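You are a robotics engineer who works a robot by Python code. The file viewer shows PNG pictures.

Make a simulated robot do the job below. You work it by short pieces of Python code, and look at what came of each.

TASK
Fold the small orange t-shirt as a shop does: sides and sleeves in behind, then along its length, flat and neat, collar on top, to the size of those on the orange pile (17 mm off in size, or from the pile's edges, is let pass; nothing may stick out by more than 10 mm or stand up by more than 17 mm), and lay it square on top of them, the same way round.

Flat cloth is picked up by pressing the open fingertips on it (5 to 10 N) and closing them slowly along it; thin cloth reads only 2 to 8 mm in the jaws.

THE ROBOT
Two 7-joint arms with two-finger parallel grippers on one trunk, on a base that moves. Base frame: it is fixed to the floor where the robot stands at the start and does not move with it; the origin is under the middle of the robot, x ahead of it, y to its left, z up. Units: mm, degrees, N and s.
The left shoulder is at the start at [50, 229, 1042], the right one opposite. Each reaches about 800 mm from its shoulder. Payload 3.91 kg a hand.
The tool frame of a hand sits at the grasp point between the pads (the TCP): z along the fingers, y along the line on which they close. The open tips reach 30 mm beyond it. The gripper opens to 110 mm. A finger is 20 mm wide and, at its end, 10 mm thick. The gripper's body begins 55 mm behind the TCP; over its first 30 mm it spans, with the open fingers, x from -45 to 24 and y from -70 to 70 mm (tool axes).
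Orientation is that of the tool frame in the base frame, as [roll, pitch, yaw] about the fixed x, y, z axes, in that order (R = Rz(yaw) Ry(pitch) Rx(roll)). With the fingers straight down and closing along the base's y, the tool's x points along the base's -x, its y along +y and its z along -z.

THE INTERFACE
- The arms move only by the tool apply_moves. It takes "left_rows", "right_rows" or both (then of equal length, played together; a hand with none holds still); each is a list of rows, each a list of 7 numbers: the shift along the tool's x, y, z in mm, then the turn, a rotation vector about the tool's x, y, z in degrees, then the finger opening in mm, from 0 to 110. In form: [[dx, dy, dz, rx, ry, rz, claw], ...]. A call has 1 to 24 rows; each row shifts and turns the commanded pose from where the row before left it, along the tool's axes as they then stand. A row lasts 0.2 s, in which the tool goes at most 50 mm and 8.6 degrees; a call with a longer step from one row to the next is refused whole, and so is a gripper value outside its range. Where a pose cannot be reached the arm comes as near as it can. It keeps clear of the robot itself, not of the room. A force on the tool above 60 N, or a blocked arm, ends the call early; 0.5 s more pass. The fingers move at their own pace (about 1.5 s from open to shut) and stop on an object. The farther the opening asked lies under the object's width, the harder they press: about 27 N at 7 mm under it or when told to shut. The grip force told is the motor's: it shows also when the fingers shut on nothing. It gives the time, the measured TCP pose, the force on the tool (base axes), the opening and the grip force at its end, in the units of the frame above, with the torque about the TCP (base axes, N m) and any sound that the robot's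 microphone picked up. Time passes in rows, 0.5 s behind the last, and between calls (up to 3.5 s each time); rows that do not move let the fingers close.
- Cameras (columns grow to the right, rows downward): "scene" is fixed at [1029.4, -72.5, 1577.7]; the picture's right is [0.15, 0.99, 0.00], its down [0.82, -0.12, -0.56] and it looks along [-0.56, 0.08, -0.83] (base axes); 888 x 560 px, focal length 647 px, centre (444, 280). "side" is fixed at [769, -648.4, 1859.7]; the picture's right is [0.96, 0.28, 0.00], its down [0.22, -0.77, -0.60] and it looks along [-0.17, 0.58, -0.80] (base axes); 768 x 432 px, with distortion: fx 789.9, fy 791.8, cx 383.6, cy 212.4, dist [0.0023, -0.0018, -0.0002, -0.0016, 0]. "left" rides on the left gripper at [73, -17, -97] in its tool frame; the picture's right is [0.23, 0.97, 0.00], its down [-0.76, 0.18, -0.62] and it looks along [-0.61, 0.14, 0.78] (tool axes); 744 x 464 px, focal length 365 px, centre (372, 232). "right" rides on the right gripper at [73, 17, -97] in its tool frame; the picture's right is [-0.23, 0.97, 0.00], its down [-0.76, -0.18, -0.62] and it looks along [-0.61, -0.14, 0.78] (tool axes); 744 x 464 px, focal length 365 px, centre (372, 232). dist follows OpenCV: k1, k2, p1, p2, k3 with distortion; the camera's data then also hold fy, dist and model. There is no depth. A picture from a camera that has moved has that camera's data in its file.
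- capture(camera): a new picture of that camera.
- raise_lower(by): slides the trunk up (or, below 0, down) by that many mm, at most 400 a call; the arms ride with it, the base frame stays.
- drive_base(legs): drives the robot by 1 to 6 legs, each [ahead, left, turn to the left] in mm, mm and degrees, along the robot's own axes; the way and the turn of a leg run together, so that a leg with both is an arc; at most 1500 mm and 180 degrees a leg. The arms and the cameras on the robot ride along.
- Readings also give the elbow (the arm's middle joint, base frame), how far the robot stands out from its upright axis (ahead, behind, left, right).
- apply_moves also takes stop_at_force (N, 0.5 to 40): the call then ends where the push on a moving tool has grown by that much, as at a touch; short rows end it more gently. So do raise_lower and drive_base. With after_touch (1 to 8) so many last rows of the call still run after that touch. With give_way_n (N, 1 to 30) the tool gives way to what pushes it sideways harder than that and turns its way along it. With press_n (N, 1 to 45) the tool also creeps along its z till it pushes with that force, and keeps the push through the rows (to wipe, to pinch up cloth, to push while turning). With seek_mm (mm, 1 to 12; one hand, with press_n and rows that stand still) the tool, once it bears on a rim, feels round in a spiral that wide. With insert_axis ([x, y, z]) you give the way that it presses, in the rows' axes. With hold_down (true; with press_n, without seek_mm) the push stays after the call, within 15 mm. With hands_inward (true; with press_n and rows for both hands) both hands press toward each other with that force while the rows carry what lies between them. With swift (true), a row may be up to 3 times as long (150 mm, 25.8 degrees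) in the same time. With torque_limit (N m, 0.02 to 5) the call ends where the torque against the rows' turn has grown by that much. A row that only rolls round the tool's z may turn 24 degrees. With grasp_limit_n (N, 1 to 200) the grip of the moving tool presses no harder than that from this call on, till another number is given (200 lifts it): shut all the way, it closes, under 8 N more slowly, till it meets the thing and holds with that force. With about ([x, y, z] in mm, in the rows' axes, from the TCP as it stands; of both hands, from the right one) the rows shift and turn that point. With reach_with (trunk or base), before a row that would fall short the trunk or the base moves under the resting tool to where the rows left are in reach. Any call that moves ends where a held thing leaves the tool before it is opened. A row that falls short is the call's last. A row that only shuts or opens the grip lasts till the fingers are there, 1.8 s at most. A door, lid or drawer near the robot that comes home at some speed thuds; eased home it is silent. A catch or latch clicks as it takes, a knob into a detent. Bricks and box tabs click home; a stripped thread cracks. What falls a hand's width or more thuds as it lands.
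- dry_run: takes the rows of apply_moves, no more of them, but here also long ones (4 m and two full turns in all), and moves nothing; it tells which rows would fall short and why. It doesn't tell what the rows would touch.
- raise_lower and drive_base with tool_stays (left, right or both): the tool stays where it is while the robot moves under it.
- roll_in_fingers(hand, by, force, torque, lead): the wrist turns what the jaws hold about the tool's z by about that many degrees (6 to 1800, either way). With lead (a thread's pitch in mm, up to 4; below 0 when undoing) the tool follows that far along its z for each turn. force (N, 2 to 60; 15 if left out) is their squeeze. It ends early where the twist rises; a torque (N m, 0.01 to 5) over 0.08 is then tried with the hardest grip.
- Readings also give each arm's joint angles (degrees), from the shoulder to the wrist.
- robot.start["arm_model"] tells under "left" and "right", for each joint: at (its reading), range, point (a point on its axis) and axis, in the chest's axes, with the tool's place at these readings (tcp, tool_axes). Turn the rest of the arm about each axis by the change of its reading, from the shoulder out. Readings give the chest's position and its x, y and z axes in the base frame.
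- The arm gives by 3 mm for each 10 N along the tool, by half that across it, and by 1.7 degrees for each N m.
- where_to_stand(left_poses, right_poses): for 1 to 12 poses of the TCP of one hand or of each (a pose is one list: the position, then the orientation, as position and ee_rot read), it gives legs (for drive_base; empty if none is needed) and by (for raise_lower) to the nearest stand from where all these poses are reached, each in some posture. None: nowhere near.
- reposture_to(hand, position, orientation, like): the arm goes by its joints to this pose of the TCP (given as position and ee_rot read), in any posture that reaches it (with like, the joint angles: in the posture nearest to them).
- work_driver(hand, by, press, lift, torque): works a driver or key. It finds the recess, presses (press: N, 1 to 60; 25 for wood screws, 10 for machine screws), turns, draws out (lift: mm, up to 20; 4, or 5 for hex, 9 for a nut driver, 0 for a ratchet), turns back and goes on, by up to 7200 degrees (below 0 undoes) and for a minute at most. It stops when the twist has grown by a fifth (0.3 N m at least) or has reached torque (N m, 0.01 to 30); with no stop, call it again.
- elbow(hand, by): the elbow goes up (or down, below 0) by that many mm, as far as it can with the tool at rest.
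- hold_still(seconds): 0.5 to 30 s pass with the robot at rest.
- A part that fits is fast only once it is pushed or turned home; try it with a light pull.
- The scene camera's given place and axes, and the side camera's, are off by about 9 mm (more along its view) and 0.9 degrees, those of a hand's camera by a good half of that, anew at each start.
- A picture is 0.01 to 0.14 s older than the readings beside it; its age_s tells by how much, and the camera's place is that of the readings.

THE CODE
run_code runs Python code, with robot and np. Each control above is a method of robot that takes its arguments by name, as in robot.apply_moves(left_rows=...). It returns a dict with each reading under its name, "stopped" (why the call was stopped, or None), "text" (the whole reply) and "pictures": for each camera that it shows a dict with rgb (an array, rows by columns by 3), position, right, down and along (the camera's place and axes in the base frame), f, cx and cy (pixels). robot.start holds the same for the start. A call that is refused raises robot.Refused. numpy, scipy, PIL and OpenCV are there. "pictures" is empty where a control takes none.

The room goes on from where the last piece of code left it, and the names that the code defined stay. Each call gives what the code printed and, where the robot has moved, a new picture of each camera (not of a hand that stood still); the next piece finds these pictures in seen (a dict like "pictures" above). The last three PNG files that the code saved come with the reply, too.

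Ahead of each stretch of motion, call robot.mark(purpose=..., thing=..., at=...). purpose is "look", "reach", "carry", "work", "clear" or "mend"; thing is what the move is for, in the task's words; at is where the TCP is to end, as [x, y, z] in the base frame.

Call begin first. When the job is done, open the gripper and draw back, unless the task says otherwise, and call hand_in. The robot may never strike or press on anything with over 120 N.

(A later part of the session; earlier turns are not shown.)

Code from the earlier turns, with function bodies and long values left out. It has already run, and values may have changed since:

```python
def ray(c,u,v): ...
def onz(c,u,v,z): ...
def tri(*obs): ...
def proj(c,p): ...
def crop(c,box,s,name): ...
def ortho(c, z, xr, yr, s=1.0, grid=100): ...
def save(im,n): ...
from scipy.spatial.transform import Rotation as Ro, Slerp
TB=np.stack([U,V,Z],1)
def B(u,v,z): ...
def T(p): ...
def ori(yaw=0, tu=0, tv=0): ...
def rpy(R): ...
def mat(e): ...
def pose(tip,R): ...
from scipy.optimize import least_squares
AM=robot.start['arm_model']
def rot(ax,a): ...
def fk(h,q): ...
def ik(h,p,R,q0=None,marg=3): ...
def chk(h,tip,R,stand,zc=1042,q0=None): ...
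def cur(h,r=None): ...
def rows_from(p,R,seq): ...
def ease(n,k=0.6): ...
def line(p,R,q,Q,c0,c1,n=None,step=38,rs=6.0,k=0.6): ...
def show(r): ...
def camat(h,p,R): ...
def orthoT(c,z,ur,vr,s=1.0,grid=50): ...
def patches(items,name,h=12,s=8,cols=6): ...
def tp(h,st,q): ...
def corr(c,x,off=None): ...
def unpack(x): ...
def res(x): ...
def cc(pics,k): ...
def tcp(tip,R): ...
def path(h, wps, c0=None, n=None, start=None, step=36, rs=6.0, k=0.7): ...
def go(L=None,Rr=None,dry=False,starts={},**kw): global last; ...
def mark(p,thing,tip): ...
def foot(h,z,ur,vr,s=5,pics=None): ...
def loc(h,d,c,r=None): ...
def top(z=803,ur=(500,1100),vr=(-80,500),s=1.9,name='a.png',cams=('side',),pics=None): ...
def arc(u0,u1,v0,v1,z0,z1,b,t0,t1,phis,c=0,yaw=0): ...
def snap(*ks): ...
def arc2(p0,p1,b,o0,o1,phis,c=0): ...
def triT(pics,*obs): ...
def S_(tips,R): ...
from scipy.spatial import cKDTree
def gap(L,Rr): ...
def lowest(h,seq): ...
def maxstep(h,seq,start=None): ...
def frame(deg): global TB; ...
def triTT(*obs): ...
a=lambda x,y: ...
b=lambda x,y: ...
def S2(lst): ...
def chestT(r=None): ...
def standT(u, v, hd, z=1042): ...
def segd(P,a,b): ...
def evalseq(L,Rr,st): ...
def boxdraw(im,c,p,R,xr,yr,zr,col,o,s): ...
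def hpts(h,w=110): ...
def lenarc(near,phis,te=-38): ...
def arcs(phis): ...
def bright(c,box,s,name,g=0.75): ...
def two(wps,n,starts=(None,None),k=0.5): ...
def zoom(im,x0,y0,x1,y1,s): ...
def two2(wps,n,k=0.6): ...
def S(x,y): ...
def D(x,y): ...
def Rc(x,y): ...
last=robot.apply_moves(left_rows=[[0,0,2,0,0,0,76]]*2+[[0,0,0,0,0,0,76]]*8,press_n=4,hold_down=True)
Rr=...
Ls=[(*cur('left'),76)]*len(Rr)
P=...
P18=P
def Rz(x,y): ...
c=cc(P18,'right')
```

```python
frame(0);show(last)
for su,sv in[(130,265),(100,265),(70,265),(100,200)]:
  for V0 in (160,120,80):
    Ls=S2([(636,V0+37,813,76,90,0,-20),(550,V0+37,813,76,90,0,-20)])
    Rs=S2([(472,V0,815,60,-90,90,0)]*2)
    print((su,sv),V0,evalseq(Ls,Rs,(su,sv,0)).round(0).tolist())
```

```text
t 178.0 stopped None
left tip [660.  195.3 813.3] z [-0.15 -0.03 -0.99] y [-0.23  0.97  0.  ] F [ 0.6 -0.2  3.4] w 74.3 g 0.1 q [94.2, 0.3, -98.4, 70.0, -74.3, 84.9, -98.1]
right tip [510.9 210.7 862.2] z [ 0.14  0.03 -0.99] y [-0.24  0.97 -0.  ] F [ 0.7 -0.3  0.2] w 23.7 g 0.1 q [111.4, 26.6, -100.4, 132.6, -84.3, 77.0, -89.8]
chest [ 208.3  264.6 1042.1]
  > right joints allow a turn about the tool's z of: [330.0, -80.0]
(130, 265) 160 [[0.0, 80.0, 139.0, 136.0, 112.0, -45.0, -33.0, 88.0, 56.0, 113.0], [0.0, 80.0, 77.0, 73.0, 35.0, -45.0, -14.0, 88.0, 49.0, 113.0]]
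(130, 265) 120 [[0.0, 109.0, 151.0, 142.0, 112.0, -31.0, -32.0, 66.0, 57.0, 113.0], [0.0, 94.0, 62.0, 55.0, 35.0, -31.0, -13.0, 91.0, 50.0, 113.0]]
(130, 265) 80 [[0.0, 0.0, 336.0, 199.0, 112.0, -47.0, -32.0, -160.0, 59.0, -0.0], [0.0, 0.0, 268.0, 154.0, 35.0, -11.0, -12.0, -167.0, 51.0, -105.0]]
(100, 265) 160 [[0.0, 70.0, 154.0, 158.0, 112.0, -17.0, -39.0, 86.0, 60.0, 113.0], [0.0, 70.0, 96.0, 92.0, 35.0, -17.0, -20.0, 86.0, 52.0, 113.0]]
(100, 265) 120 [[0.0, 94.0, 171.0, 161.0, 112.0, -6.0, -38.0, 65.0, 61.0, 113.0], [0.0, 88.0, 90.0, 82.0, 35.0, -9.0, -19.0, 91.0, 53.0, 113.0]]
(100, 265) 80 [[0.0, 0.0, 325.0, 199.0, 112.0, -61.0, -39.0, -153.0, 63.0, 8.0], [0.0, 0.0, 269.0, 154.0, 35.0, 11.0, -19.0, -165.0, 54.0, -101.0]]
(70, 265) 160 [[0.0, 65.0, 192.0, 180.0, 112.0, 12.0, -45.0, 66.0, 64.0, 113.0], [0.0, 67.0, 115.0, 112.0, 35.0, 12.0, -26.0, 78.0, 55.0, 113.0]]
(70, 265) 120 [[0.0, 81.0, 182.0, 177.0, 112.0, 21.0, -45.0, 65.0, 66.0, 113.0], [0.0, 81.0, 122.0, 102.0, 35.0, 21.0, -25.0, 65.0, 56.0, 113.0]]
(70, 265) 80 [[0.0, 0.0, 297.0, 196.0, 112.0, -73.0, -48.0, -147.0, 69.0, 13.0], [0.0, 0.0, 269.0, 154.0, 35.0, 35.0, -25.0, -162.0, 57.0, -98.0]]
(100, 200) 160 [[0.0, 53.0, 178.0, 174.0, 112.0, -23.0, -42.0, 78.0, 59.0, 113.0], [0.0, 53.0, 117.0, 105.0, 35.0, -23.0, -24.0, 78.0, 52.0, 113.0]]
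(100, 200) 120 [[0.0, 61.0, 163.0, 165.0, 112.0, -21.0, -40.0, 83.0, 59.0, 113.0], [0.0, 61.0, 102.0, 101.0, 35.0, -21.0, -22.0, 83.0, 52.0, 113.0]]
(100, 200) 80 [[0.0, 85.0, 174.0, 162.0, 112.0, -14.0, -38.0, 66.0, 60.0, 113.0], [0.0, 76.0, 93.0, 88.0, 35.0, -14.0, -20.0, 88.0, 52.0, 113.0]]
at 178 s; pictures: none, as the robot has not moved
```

```python
def shifted(seq,su,sv,dz=0):
    c=T(last['chest position']);d=B(c[0]-su,c[1]-sv,dz)
    return [(p+d,R,w) for p,R,w in seq]
def dry(L=None,Rr=None):
    a={}
    if L is not None: a['left_rows']=rows_from(*cur('left'),L)
    if Rr is not None: a['right_rows']=rows_from(*cur('right'),Rr)
    return robot.dry_run(**a)['text']
for su,sv in[(130,265),(90,265),(50,265),(0,265)]:
  for V0 in (150,100,50):
    tgt=shifted(S2([(455,V0,815,60,-90,90,0),(472,V0,815,60,-90,90,0)]),su,sv)
    print((su,sv),V0,dry(None,tgt)[:330])
```

```text
(130, 265) 150 right hand would fall short: row 1, 2 (row 1: joint 4 at its end (1 is at the shoulder); short by 82.0 mm and 103.0 degrees; no clear posture reaches the last pose from here; it does with the base 0.0 mm ahead and 100.0 to the left; it does with the tool turned by [0.0, 0.0, 30.0] degrees about the base axes; with reach_with the
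(130, 265) 100 right hand would fall short: row 1, 2 (row 1: joint 4 at its end (1 is at the shoulder); short by 114.0 mm and 105.0 degrees; no clear posture reaches the last pose from here; it does with the base 71.0 mm ahead and 71.0 to the left; it does with the tool turned by [0.0, 0.0, 15.0] degrees about the base axes; with reach_with th
(130, 265) 50 right hand would fall short: row 1, 2 (row 1: joint 4 at its end (1 is at the shoulder); short by 153.0 mm and 106.0 degrees; another posture of the arm reaches the last pose; with reach_with the robot looks for a place from which the rows are in reach)
(90, 265) 150 right hand would fall short: row 1, 2 (row 1: joint 4 at its end (1 is at the shoulder); short by 85.0 mm and 101.0 degrees; no clear posture reaches the last pose from here; it does with the base 0.0 mm ahead and 100.0 to the left; it does with the tool turned by [3.0, 15.0, 0.0] degrees about the base axes; with reach_with the
(90, 265) 100 right hand would fall short: row 1, 2 (row 1: joint 4 at its end (1 is at the shoulder); short by 116.0 mm and 103.0 degrees; another posture of the arm reaches the last pose; with reach_with the robot looks for a place from which the rows are in reach)
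(90, 265) 50 right hand would fall short: row 1, 2 (row 1: joint 4 at its end (1 is at the shoulder); short by 153.0 mm and 105.0 degrees; another posture of the arm reaches the last pose; with reach_with the robot looks for a place from which the rows are in reach)
(50, 265) 150 right hand would fall short: row 1, 2 (row 1: joint 4 at its end (1 is at the shoulder); short by 97.0 mm and 98.0 degrees; another posture of the arm reaches the last pose; with reach_with the robot looks for a place from which the rows are in reach)
(50, 265) 100 right hand would fall short: row 1, 2 (row 1: joint 4 at its end (1 is at the shoulder); short by 124.0 mm and 100.0 degrees; another posture of the arm reaches the last pose; with reach_with the robot looks for a place from which the rows are in reach)
(50, 265) 50 right hand would fall short: row 1, 2 (row 1: joint 4 at its end (1 is at the shoulder); short by 159.0 mm and 102.0 degrees; another posture of the arm reaches the last pose; with reach_with the robot looks for a place from which the rows are in reach)
(0, 265) 150 right hand would fall short: row 1, 2 (row 1: joint 4 at its end (1 is at the shoulder); short by 116.0 mm and 90.0 degrees; another posture of the arm reaches the last pose; with reach_with the robot looks for a place from which the rows are in reach)
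(0, 265) 100 right hand would fall short: row 1, 2 (row 1: joint 4 at its end (1 is at the shoulder); short by 142.0 mm and 96.0 degrees; another posture of the arm reaches the last pose; with reach_with the robot looks for a place from which the rows are in reach)
(0, 265) 50 right hand would fall short: row 1, 2 (row 1: joint 4 at its end (1 is at the shoulder); short by 172.0 mm and 98.0 degrees; another posture of the arm reaches the last pose; with reach_with the robot looks for a place from which the rows are in reach)
at 178 s; pictures: scene, side
```

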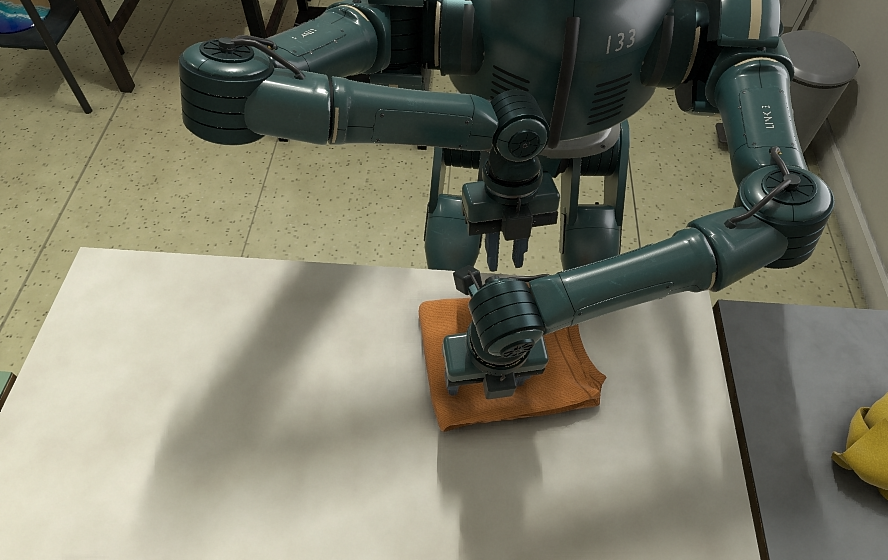

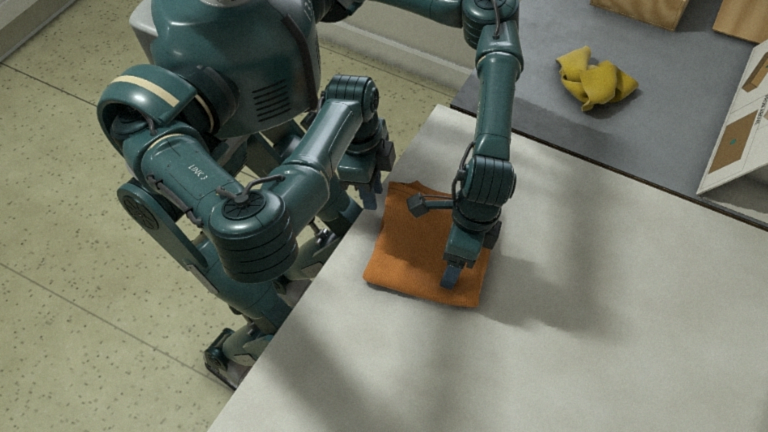

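```python
def rel(tip,R,st,z=1042):
    c,A=standT(*st,z=z);return A.T@(tcp(tip,R)-c),A.T@R
def fam(h,tip,R,st,z=1042,j3s=(-90,-70,-50,-30,-10,10)):
    p,Q=rel(tip,R,st,z);m=AM[h];lo,hi=np.array(m['range']).T;out=[]
    for j3 in j3s:
        sols=[]
        for j5,j6,j7 in[(-120,60,-90),(-120,60,90),(0,-40,0),(60,-60,90),(60,-60,-90),(120,50,0),(-60,-50,0),(0,40,0)]:
            def f(x):
                q=np.r_[x[:2],j3,x[2:]];a,b,_=fk(h,q);return np.r_[a-p,Ro.from_matrix(b@Q.T).as_rotvec()*300]
            ii=[0,1,3,4,5,6]
            r=least_squares(f,[20,20,100,j5,j6,j7],bounds=(lo[ii],hi[ii]),max_nfev=50)
            if np.linalg.norm(r.fun)<1:
                q=np.r_[r.x[:2],j3,r.x[2:]].round(0)
                if not any(np.abs(q-s).max()<3 for s in sols): sols.append(q)
        for q in sols:
            J=fk(h,q)[2];out.append((q,J[3].round(0),J[5].round(0)))
    return out
for st_ in[(70,265,0)]:
  for yw in(-90,90):
    print(st_,yw)
    for q,e,w in fam('right',(472,110,815),ori(yw,90,0),st_): print('  ',q,e,w)
```

```text
(70, 265, 0) -90
   [ 30.  50. -90. 135. 120.  87.   4.] [ 157. -454. -186.] [ 180. -156. -226.]
   [ 11.  47. -70. 135. 116.  76.  -2.] [ 100. -443. -220.] [ 180. -153. -225.]
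   [ -7.  40. -50. 135. -68. -61. 171.] [  33. -417. -247.] [ 182. -157. -225.]
   [ -7.  40. -50. 135. 112.  61.  -9.] [  33. -417. -247.] [ 182. -156. -225.]
   [-25.  21. -30. 135. -69. -39. 160.] [ -58. -331. -273.] [ 180. -154. -225.]
   [-25.  21. -30. 135. 111.  39. -20.] [ -58. -331. -273.] [ 180. -154. -225.]
   [ -38.  -17.  -10.  135. -164.    8. -125.] [-116. -135. -245.] [ 183. -155. -224.]
   [-38. -17. -10. 135.  15.  -8.  56.] [-116. -135. -245.] [ 183. -155. -224.]
(70, 265, 0) 90
   [ 30.  50. -90. 135. -60. -87.   4.] [ 157. -454. -186.] [ 180. -157. -226.]
   [ 11.  47. -70. 135. -64. -76.  -2.] [ 100. -443. -220.] [ 180. -153. -225.]
   [ -7.  40. -50. 135. -68. -61.  -9.] [  33. -417. -247.] [ 182. -157. -225.]
   [ -7.  40. -50. 135. 112.  61. 171.] [  33. -417. -247.] [ 182. -156. -225.]
   [-25.  21. -30. 135. -69. -39. -20.] [ -58. -331. -273.] [ 180. -154. -225.]
   [-25.  21. -30. 135. 111.  39. 160.] [ -58. -331. -273.] [ 180. -154. -225.]
   [ -38.  -17.  -10.  135.   15.   -8. -124.] [-116. -135. -245.] [ 183. -155. -224.]
   [ -38.  -17.  -10.  135. -164.    8.   55.] [-116. -135. -245.] [ 183. -155. -224.]
at 178 s; pictures: none, as the robot has not moved
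```

```python
def asif(seq,st,z=None):
    c0=np.array(last['chest position']);A0=np.array(last['chest axes']).T
    c,A=standT(*st,z=z or c0[2]);M=A0@A.T
    return [(c0+M@(p-c),M@R,w) for p,R,w in seq]
for st_,V0 in[((90,260,-15),110),((70,250,-15),110),((70,250,-20),110)]:
    print(st_,V0,dry(None,asif(S2([(445,V0,815,60,90,90,0)]),st_))[60:260])
    print('  L',dry(asif([(*cur('left'),76)]+S2([(648,170,813,76,50,0,-8),(636,V0+37,813,76,90,0,-12),(550,V0+37,813,76,90,0,-12)]),st_),None)[:200])
    for q,e,w in fam('right',(472,V0,815),ori(90,90,0),st_,j3s=(-90,-70,-50,-30)): print('  ',q,e,w)
print('pile')
for tip,tu in[((1115,-183,1000),48),((994,-183,874),78)]:
  for yw in(-90,90):
    print(tip,yw)
    for q,e,w in fam('right',tip,ori(yw,tu,0),(285,-20,28),j3s=(-90,-60,-30)):
        if q[5]<0: print('  ',q,e,w)
```

```text
(90, 260, -15) 110 t the robot's body; short by 46.0 mm and 57.0 degrees; another posture of the arm reaches the last pose; with reach_with the robot looks for a place from which the rows are in reach)
  L every row is in reach
   [ 33.  38. -90. 129. -57. -76.  -1.] [ 190. -404. -215.] [ 198. -104. -228.]
   [ 13.  35. -70. 129. -61. -62. -10.] [ 116. -391. -256.] [ 196. -103. -228.]
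   [ 13.  35. -70. 129. 119.  62. 170.] [ 116. -391. -256.] [ 196. -103. -228.]
   [ -7.  25. -50. 129. -63. -44. -22.] [  28. -346. -287.] [ 194. -102. -229.]
   [ -7.  25. -50. 129. 117.  44. 158.] [  28. -346. -287.] [ 194. -102. -229.]
   [-26.   3. -30. 129. -46. -18. -56.] [ -70. -235. -286.] [ 194. -103. -230.]
   [-26.   3. -30. 129. 134.  18. 124.] [ -70. -235. -286.] [ 194. -104. -230.]
(70, 250, -15) 110  end (1 is at the shoulder); short by 15.0 mm and 17.0 degrees; another posture of the arm reaches the last pose; with reach_with the robot looks for a place from which the rows are in reach)
  L every row is in reach
   [ 36.  35. -90. 126. -54. -76.  -1.] [ 206. -390. -215.] [ 215.  -90. -227.]
   [ 16.  32. -70. 126. -59. -61. -11.] [ 132. -377. -260.] [ 213.  -90. -228.]
   [ 16.  32. -70. 126. 121.  61. 169.] [ 132. -377. -260.] [ 213.  -90. -228.]
   [ -4.  21. -50. 126. -60. -43. -25.] [  42. -326. -295.] [ 211.  -86. -227.]
   [ -4.  21. -50. 126. 120.  43. 155.] [  42. -326. -295.] [ 211.  -86. -227.]
   [-23.  -1. -30. 126. -42. -18. -62.] [ -55. -214. -292.] [ 211.  -89. -229.]
   [-23.  -1. -30. 126. 138.  18. 118.] [ -55. -214. -292.] [ 211.  -89. -229.]
(70, 250, -20) 110 its end (1 is at the shoulder); short by 14.0 mm and 14.0 degrees; another posture of the arm reaches the last pose; with reach_with the robot looks for a place from which the rows are in reach)
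  L every row is in reach
   [ 37.  31. -90. 123. -53. -72.  -2.] [ 216. -371. -220.] [ 222.  -71. -228.]
   [ 17.  28. -70. 123. -57. -57. -14.] [ 139. -358. -268.] [ 221.  -71. -229.]
   [ 17.  28. -70. 123. 123.  57. 166.] [ 139. -358. -268.] [ 221.  -71. -229.]
   [ -3.  17. -50. 123. -57. -38. -30.] [  47. -305. -301.] [ 220.  -70. -229.]
   [ -3.  17. -50. 123. 123.  38. 150.] [  47. -305. -301.] [ 220.  -70. -229.]
   [-23.  -7. -30. 123. -22. -16. -86.] [ -54. -181. -289.] [ 219.  -69. -229.]
   [-23.  -7. -30. 123. 158.  16.  94.] [ -54. -181. -289.] [ 219.  -69. -229.]
pile
(1115, -183, 1000) -90
   [103.  60. -90.  69.  62. -65. 131.] [ 218. -487.   39.] [ 510. -460.  106.]
   [ 85.  57. -60.  69.  50. -73. 125.] [ 234. -480.   -6.] [ 511. -457.  107.]
   [ 70.  48. -30.  69.  34. -82. 115.] [ 258. -453.  -57.] [ 513. -455.  101.]
(1115, -183, 1000) 90
   [103.  59. -90.  69.  62. -65. -49.] [ 222. -484.   40.] [ 514. -452.  107.]
   [ 85.  57. -60.  69.  50. -73. -55.] [ 234. -480.   -6.] [ 511. -457.  107.]
   [ 71.  48. -30.  69.  34. -82. -65.] [ 259. -453.  -54.] [ 511. -455.  109.]
(994, -183, 874) -90
   [  68.   80.  -90.  115.   -8.  -63. -166.] [ 118. -531.  -28.] [ 357. -375. -124.]
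   [  41.   78.  -60.  115.   -9.  -62. -172.] [ 111. -529.  -55.] [ 358. -372. -125.]
(994, -183, 874) 90
   [ 68.  80. -90. 115.  -8. -63.  14.] [ 118. -531.  -28.] [ 357. -375. -124.]
   [ 42.  78. -60. 115.  -9. -62.   8.] [ 112. -529.  -54.] [ 360. -372. -120.]
   [ 17.  72. -30. 115.  -9. -60.  -3.] [  97. -521.  -96.] [ 359. -374. -120.]
at 178 s; pictures: scene, side
```

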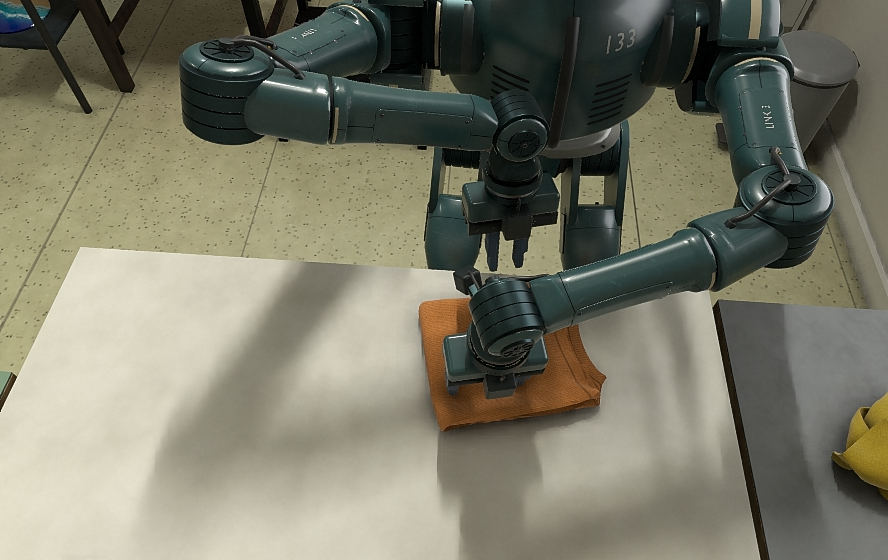

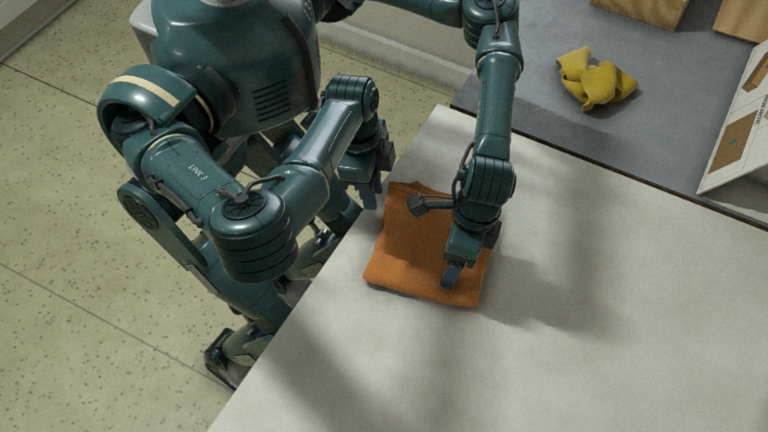

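```python
def jointpath(qa,qb,st,Lpose,w=60,n=13):
    c,A=standT(*st);pl,Rl=Lpose
    ql,e=ik('left',A.T@(pl-c),A.T@Rl,np.array(last['left_joint angles']));Jl=fk('left',ql)[2]
    t=np.linspace(0,1,12)[:,None];armL=np.vstack([Jl[1]+t*(Jl[3]-Jl[1]),Jl[3]+t*(Jl[5]-Jl[3])]);HL=(hpts('left',76)@Rl.T+pl-c)@A
    print('left q',ql.round(0),round(e,1))
    for s in np.linspace(0,1,n):
        q=np.array(qa)*(1-s)+np.array(qb)*s;p,R,J=fk('right',q);H=hpts('right',w)@R.T+p
        Ht=(H@A.T+c)@TB;tip=T(A@(p+30*R[:,2])+c)
        dt=np.sqrt(np.maximum(480-Ht[:,0],0)**2+np.maximum(Ht[:,2]-830,0)**2).min()
        ch=(np.sqrt((H[:,0]/135)**2+(H[:,1]/190)**2).min()-1)*135
        print(round(s,2),tip.round(0),'table',round(dt),'armL',round(cKDTree(armL).query(H)[0].min()-55),'handL',round(cKDTree(HL).query(H)[0].min()),'chest',round(ch))
ST=(60,250,-18)
sol=[q for q,e,w in fam('right',(440,115,815),ori(-90,88,0),ST,j3s=(-60,-50,-40)) if q[5]<0];print(sol)
jointpath(last['right_joint angles'],sol[-2],ST,cur('left'))
```

```text
[array([  3.,  25., -60., 128., -58., -51., 157.]), array([ -8.,  19., -50., 128., -57., -41., 148.]), array([-18.,   8., -40., 128., -52., -29., 133.])]
left q [  93.   16. -100.   49.  -74.   89. -116.] 0.0
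0.0 [331. 106. 862.] table 140 armL 210 handL 224 chest 44
0.08 [302. 171. 847.] table 155 armL 183 handL 231 chest 31
0.17 [274. 231. 853.] table 165 armL 143 handL 225 chest 28
0.25 [255. 281. 877.] table 162 armL 121 handL 227 chest 13
0.33 [249. 318. 913.] table 168 armL 115 handL 234 chest 6
0.42 [259. 339. 953.] table 170 armL 66 handL 208 chest 13
0.5 [285. 342. 989.] table 153 armL 51 handL 184 chest 41
0.58 [ 322.  328. 1011.] table 115 armL 61 handL 183 chest 61
0.67 [ 366.  300. 1014.] table 106 armL 68 handL 196 chest 62
0.75 [408. 261. 993.] table 113 armL 99 handL 156 chest 49
0.83 [439. 213. 950.] table 79 armL 136 handL 120 chest 33
0.92 [451. 164. 886.] table 25 armL 176 handL 141 chest 20
1.0 [439. 115. 809.] table 41 armL 242 handL 180 chest 6
at 178 s; pictures: none, as the robot has not moved
```

```python
P=snap('scene','side')
c=cc(P,'scene')
for n,(x,y,z) in dict(bin_foot=(735,140,0),bin_foot2=(775,170,0),wall1=(822,165,0),wall2=(880,285,0),rack1=(422,149,0),rack2=(282,141,0),wheelR=(452,272,0)).items(): print(n,T(onz(c,x,y,z)).round(0))
save(orthoT(c,0,(-900,500),(-700,1100),0.8,grid=100),'a.png')
print(last['text'])
```

```text
bin_foot [-703. 1064.    0.]
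bin_foot2 [-571. 1173.    0.]
wall1 [-608. 1337.    0.]
wall2 [-126. 1385.   -0.]
rack1 [-566.  -11.   -0.]
rack2 [-562. -489.    0.]
wheelR [-69. 124.   0.]
time_s: 178.0
left_position: [691.5, 44.2, 842.9]
left_ee_rot: [179.8, -8.8, -179.2]
left_wrist_force: [0.5, -0.3, 3.4]
left_still pressing with: 4
left_moment: [0.08, -0.04, 0.0]
left_gripper_width: 74.3
left_grasp_force: 0.1
left_joint angles: [94.2, 0.3, -98.4, 70.0, -74.3, 84.9, -98.1]
left_elbow: [658.9, 337.0, 1061.9]
right_position: [540.7, 92.3, 891.9]
right_ee_rot: [-179.8, 8.1, -178.7]
right_wrist_force: [0.6, -0.4, 0.2]
right_moment: [0.06, 0.1, 0.03]
right_gripper_width: 23.7
right_grasp_force: 0.1
right_joint angles: [111.4, 26.6, -100.4, 132.6, -84.3, 77.0, -89.8]
right_elbow: [492.9, -201.0, 1143.0]
right joints allow a turn about the tool's z of: [330.0, -80.0]
trunk travel left (down, up): [-262.0, 241.0]
robot x, y, heading: [262.0, 208.8, -12.7]
stands out: [530.0, 300.0, 300.0, 410.0]
chest position: [261.7, 211.9, 1042.1]
chest axes: [[0.9746, -0.2237, 0.0002], [0.2237, 0.9746, 0.0], [-0.0002, 0.0001, 1.0]]
at 178 s; pictures: a.png
```

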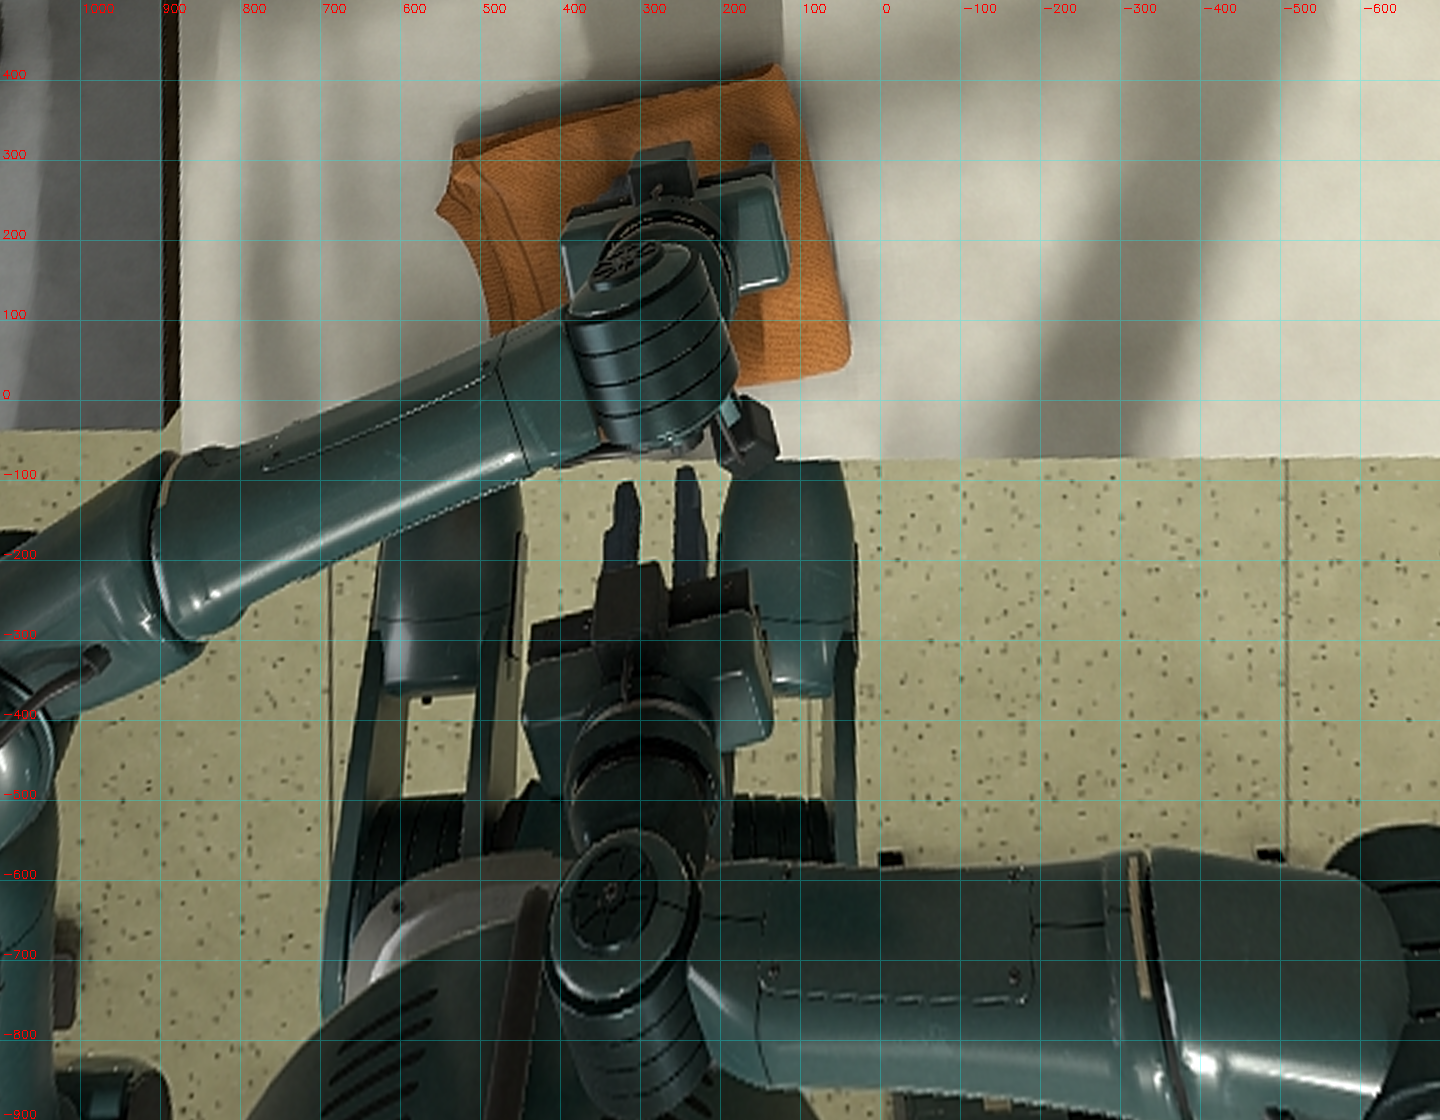

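```python
mark('reach','small orange t-shirt: room to take its collar end at the table edge',(331,106,862))
last=robot.drive_base(legs=[[-152,-26,-20]],tool_stays='left',stop_at_force=12);show(last)
def heading(r=None):
    a=TB.T@np.array((r or last)['chest axes'][0]);return np.degrees(np.arctan2(a[1],a[0]))
print(heading())
```

```text
t 181.9 stopped None
left tip [659.2 191.8 813.6] z [-0.15 -0.03 -0.99] y [-0.23  0.97  0.  ] F [0.2 0.8 3.9] w 74.5 g 0.6 q [92.2, 16.3, -98.5, 47.7, -75.2, 89.7, -115.7]
right tip [320.5 110.  862.2] z [ 0.14 -0.02 -0.99] y [ 0.11  0.99 -0.01] F [ 0.6 -0.4  0. ] w 23.7 g 0.0 q [111.4, 26.6, -100.4, 132.6, -84.4, 77.0, -89.7]
chest [  55.7  265.7 1042.2]
-20.52773253074186
at 182 s; pictures: scene, right, left, side
```

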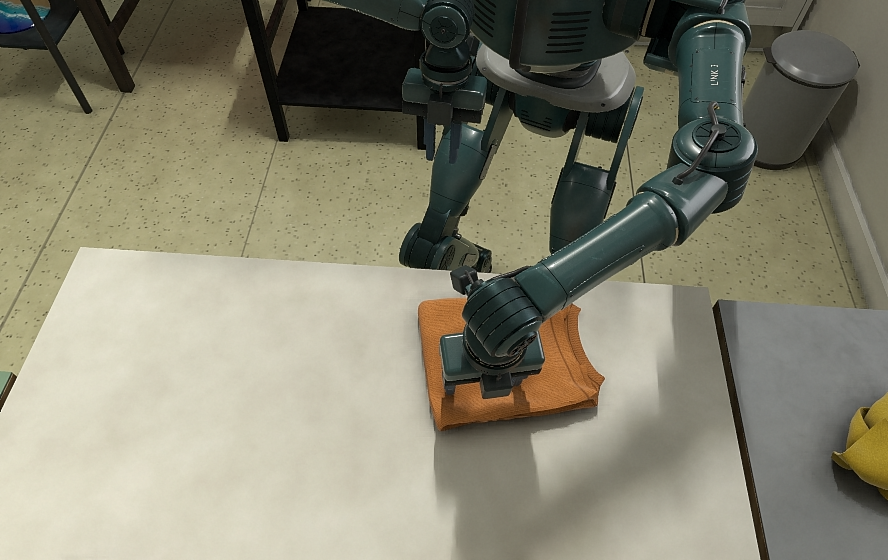

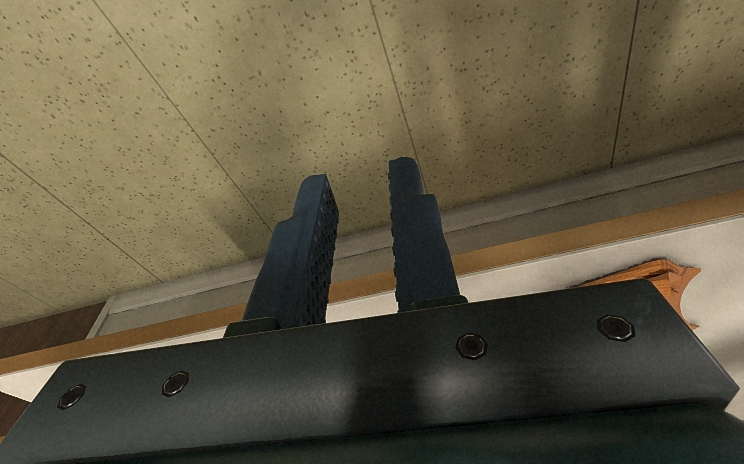

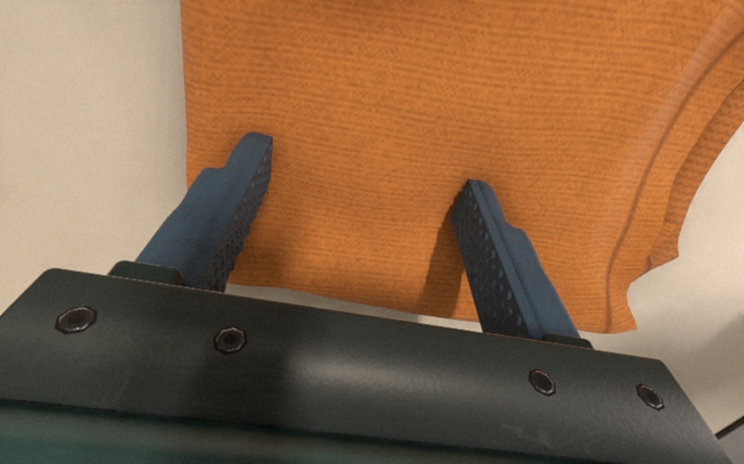

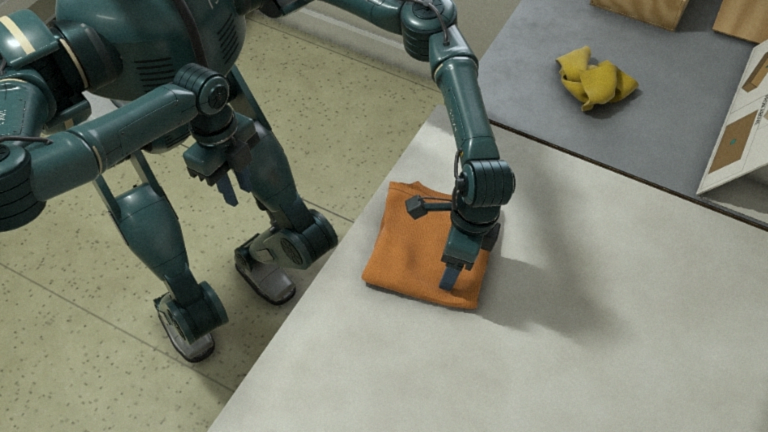

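```python
p0,R0l=cur('left');t0=T(p0+30*R0l[:,2]);t1=np.array([638,152,t0[2]])
L=[]
for s in ease(18,0.7):
    Q=Ro.from_euler('z',76.3*s,degrees=True).as_matrix()@R0l
    L.append((tcp(t0+(t1-t0)*s,Q),Q,76))
print(maxstep('left',L))
mark('carry','small orange t-shirt: turn its collar end to the table edge',t1)
if go(L,None,press_n=3.5,hold_down=True):
    P=snap('scene','side','left','right')
    save(np.hstack([orthoT(cc(P,k),812,(400,780),(-60,300),2.4) for k in ('scene','side')]),'a.png')
```

```text
(np.float64(3.4), np.float64(5.9))
t 186.0 stopped None
left tip [638.4 151.4 813.7] z [-0.01 -0.16 -0.99] y [-1.    0.01  0.01] F [0.3 0.5 2.7] w 74.3 g 0.0 q [94.6, 21.3, -100.8, 65.8, -77.7, 75.3, -27.2]
right tip [320.5 110.1 862.1] z [ 0.14 -0.02 -0.99] y [ 0.11  0.99 -0.01] F [ 0.7 -0.4  0.3] w 23.7 g 0.0 q [111.4, 26.6, -100.4, 132.6, -84.4, 77.0, -89.7]
chest [  55.8  265.9 1042.2]
  > left joints allow a turn about the tool's z of: [140.0, -200.0]
at 186 s; pictures: scene, left, side, a.png
```

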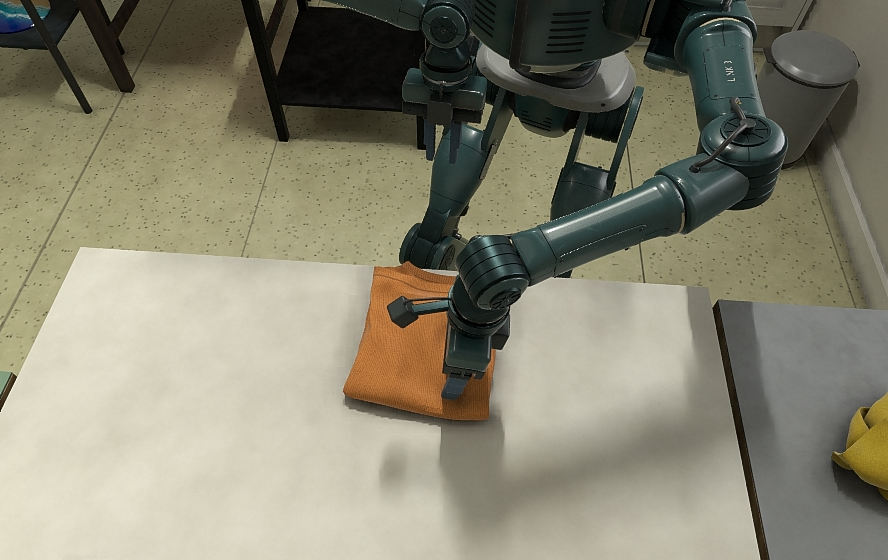

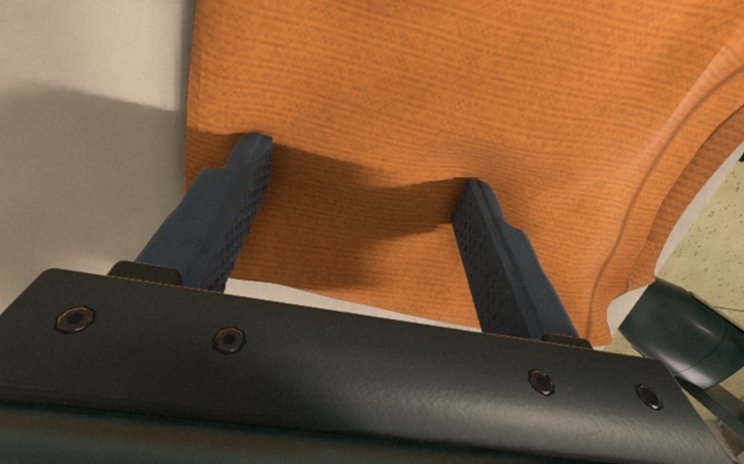

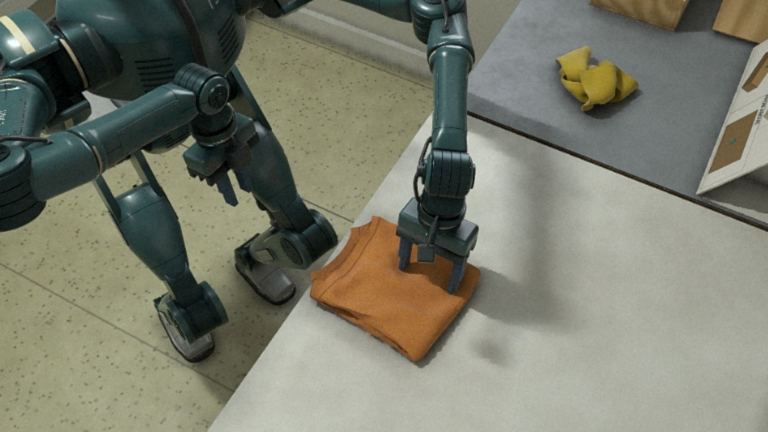

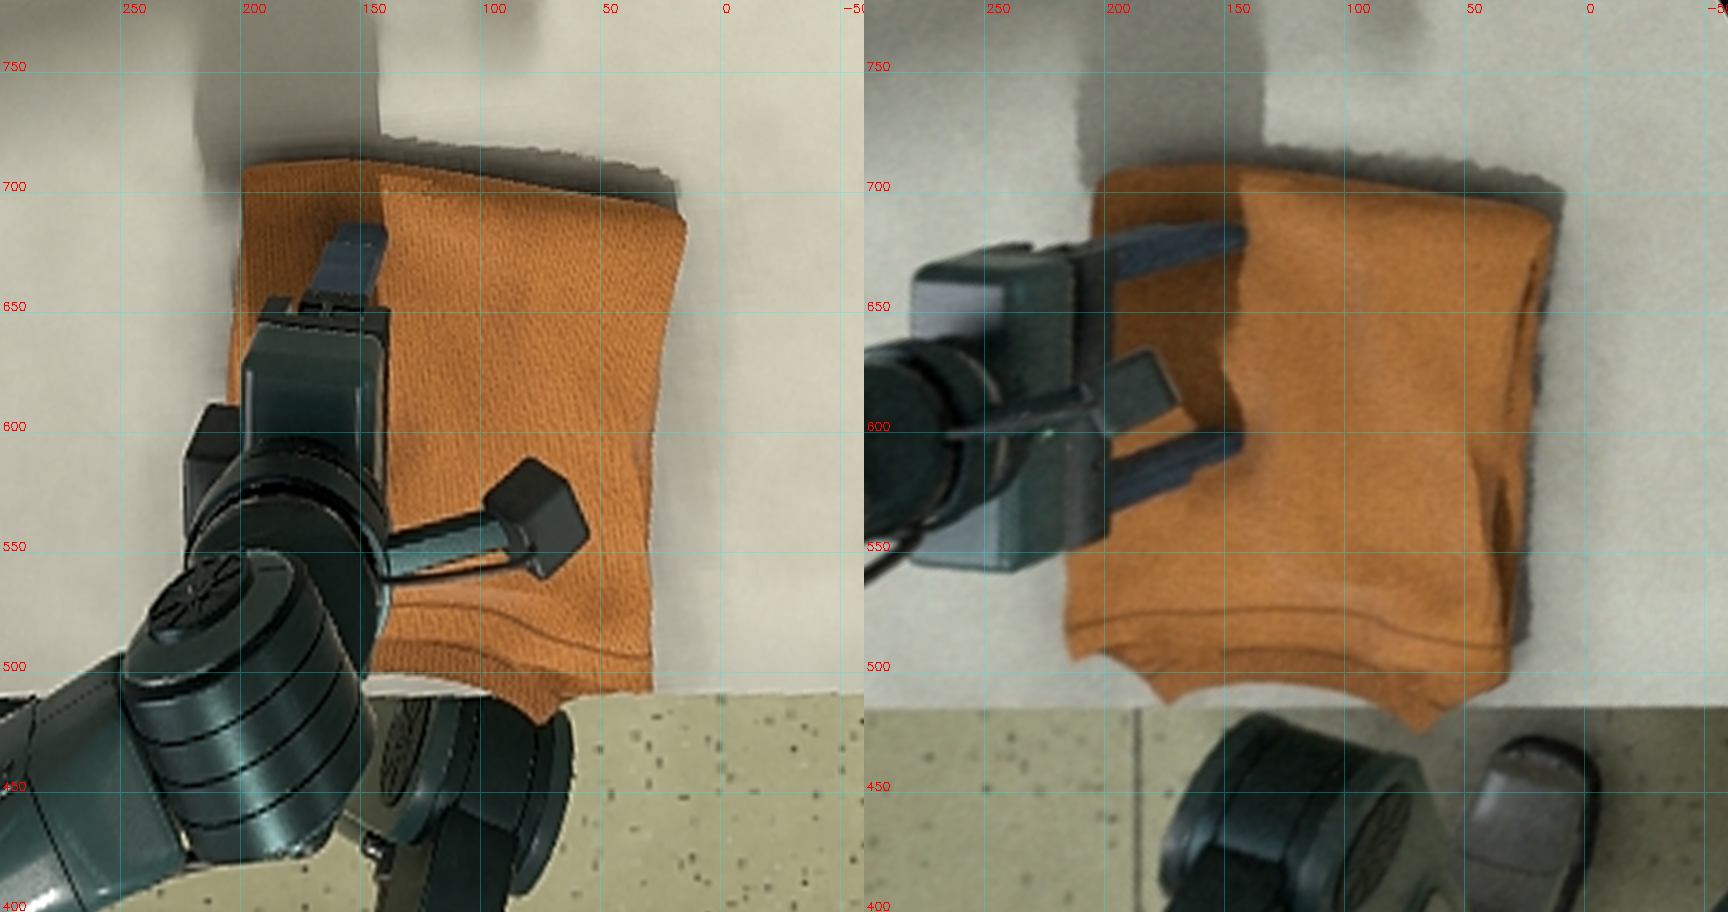

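```python
P19=P
save(zoom(P['side']['rgb'],300,200,490,370,6),'a.png')
save(zoom(P['scene']['rgb'],330,250,510,430,6),'b.png')
```

```text
at 186 s; pictures: a.png, b.png
```

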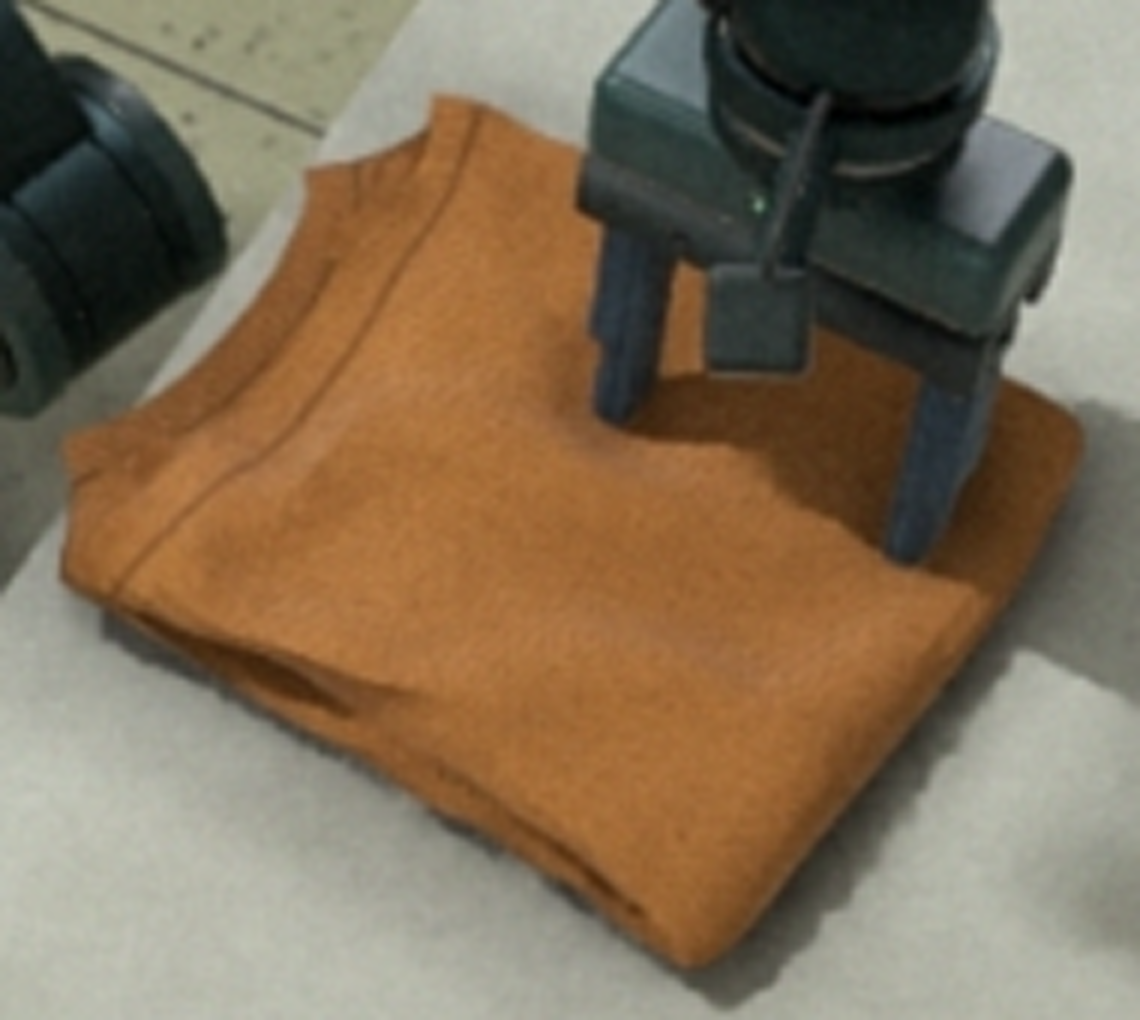

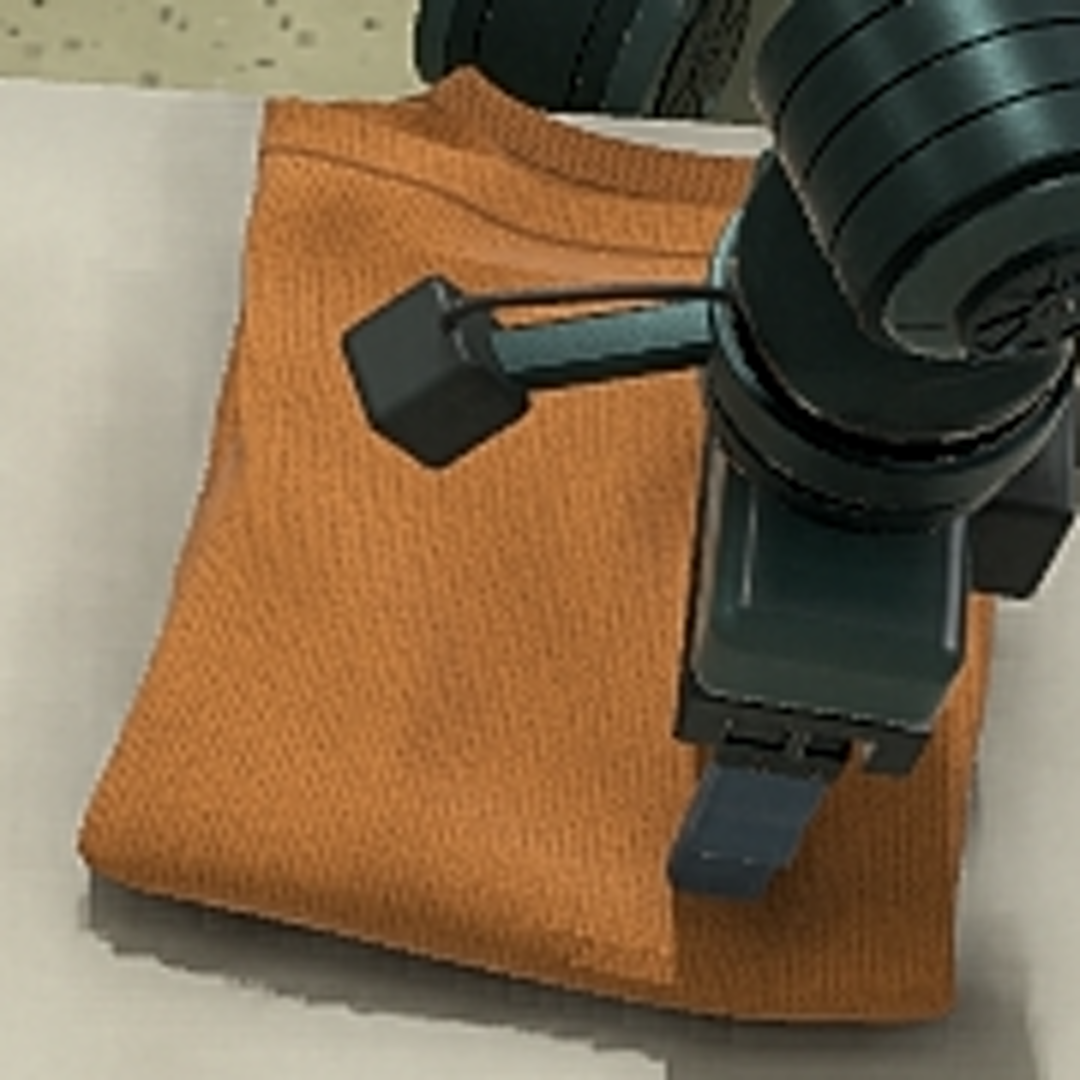

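```python
ST=(55.8,265.9,heading())
sols=[q for q,e,w in fam('right',(432,111,822),ori(-90,88,0),ST,j3s=(-70,-60,-50,-40)) if q[5]<0];print(sols)
jointpath(last['right_joint angles'],sols[1],ST,cur('left'),w=24)
tg=S2([(432,111,822,60,-90,88,0)])
print(dry(None,tg))
# Cartesian rows that follow joint-space curves through the straight wrist
def jseq(qs,n,st,w0=24,w1=60):
    from scipy.interpolate import PchipInterpolator
    c,A=standT(*st);f=PchipInterpolator(np.linspace(0,1,len(qs)),np.array(qs,float));out=[]
    for s in ease(n,0.3):
        p,R,J=fk('right',f(s));out.append((A@p+c,A@R,w0+(w1-w0)*s))
    return out
for via in ([50,35,-70,115,-70,5,20],[35,25,-55,110,-70,0,30],[20,15,-40,110,-90,10,30],[60,50,-80,110,-70,10,10]):
    sq=jseq([last['right_joint angles'],via,sols[2]],24,ST)
    print(via,maxstep('right',sq),[T(p+30*R[:,2]).round(0).tolist() for p,R,w in sq[3::4]],dry(None,sq)[:200])
```

```text
[array([ 15.,  32., -70., 130., -54., -58., 164.]), array([  5.,  28., -60., 130., -54., -50., 156.]), array([ -5.,  21., -50., 130., -52., -41., 147.]), array([-15.,  12., -40., 130., -45., -30., 130.])]
left q [  95.   21. -101.   66.  -78.   75.  -27.] 0.0
0.0 [321. 110. 862.] table 151 armL 221 handL 218 chest 44
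0.08 [296. 173. 848.] table 166 armL 196 handL 224 chest 34
0.17 [275. 230. 853.] table 166 armL 156 handL 219 chest 35
0.25 [261. 278. 875.] table 161 armL 143 handL 220 chest 21
0.33 [259. 312. 907.] table 167 armL 133 handL 221 chest 15
0.42 [270. 332. 943.] table 167 armL 93 handL 198 chest 23
0.5 [295. 334. 975.] table 146 armL 80 handL 177 chest 50
0.58 [329. 320. 995.] table 116 armL 89 handL 176 chest 68
0.67 [368. 293. 998.] table 109 armL 105 handL 189 chest 65
0.75 [404. 254. 981.] table 124 armL 124 handL 158 chest 56
0.83 [431. 208. 944.] table 89 armL 140 handL 128 chest 39
0.92 [442. 160. 890.] table 49 armL 172 handL 125 chest 26
1.0 [432. 112. 824.] table 48 armL 229 handL 151 chest 14
right hand would fall short: row 1 (row 1: joint 4 at its end (1 is at the shoulder); short by 72.0 mm and 74.0 degrees; another posture of the arm reaches the last pose; with reach_with the robot looks for a place from which the rows are in reach)
[50, 35, -70, 115, -70, 5, 20] (np.float64(23.2), np.float64(18.9)) [[357.0, 209.0, 876.0], [424.0, 249.0, 922.0], [484.0, 211.0, 931.0], [498.0, 157.0, 894.0], [473.0, 125.0, 850.0], [433.0, 113.0, 826.0]] every row is in reach
[35, 25, -55, 110, -70, 0, 30] (np.float64(36.3), np.float64(20.9)) [[358.0, 259.0, 904.0], [456.0, 274.0, 989.0], [530.0, 184.0, 953.0], [519.0, 131.0, 862.0], [473.0, 111.0, 815.0], [433.0, 113.0, 826.0]] every row is in reach
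[20, 15, -40, 110, -90, 10, 30] (np.float64(44.0), np.float64(21.5)) [[355.0, 285.0, 913.0], [461.0, 280.0, 997.0], [531.0, 171.0, 943.0], [514.0, 116.0, 879.0], [473.0, 92.0, 838.0], [433.0, 113.0, 826.0]] every row is in reach
[60, 50, -80, 110, -70, 10, 10] (np.float64(20.3), np.float64(19.8)) [[390.0, 139.0, 868.0], [470.0, 119.0, 872.0], [511.0, 84.0, 849.0], [504.0, 91.0, 822.0], [471.0, 117.0, 817.0], [433.0, 113.0, 826.0]] every row is in reach
at 186 s; pictures: scene, side
```

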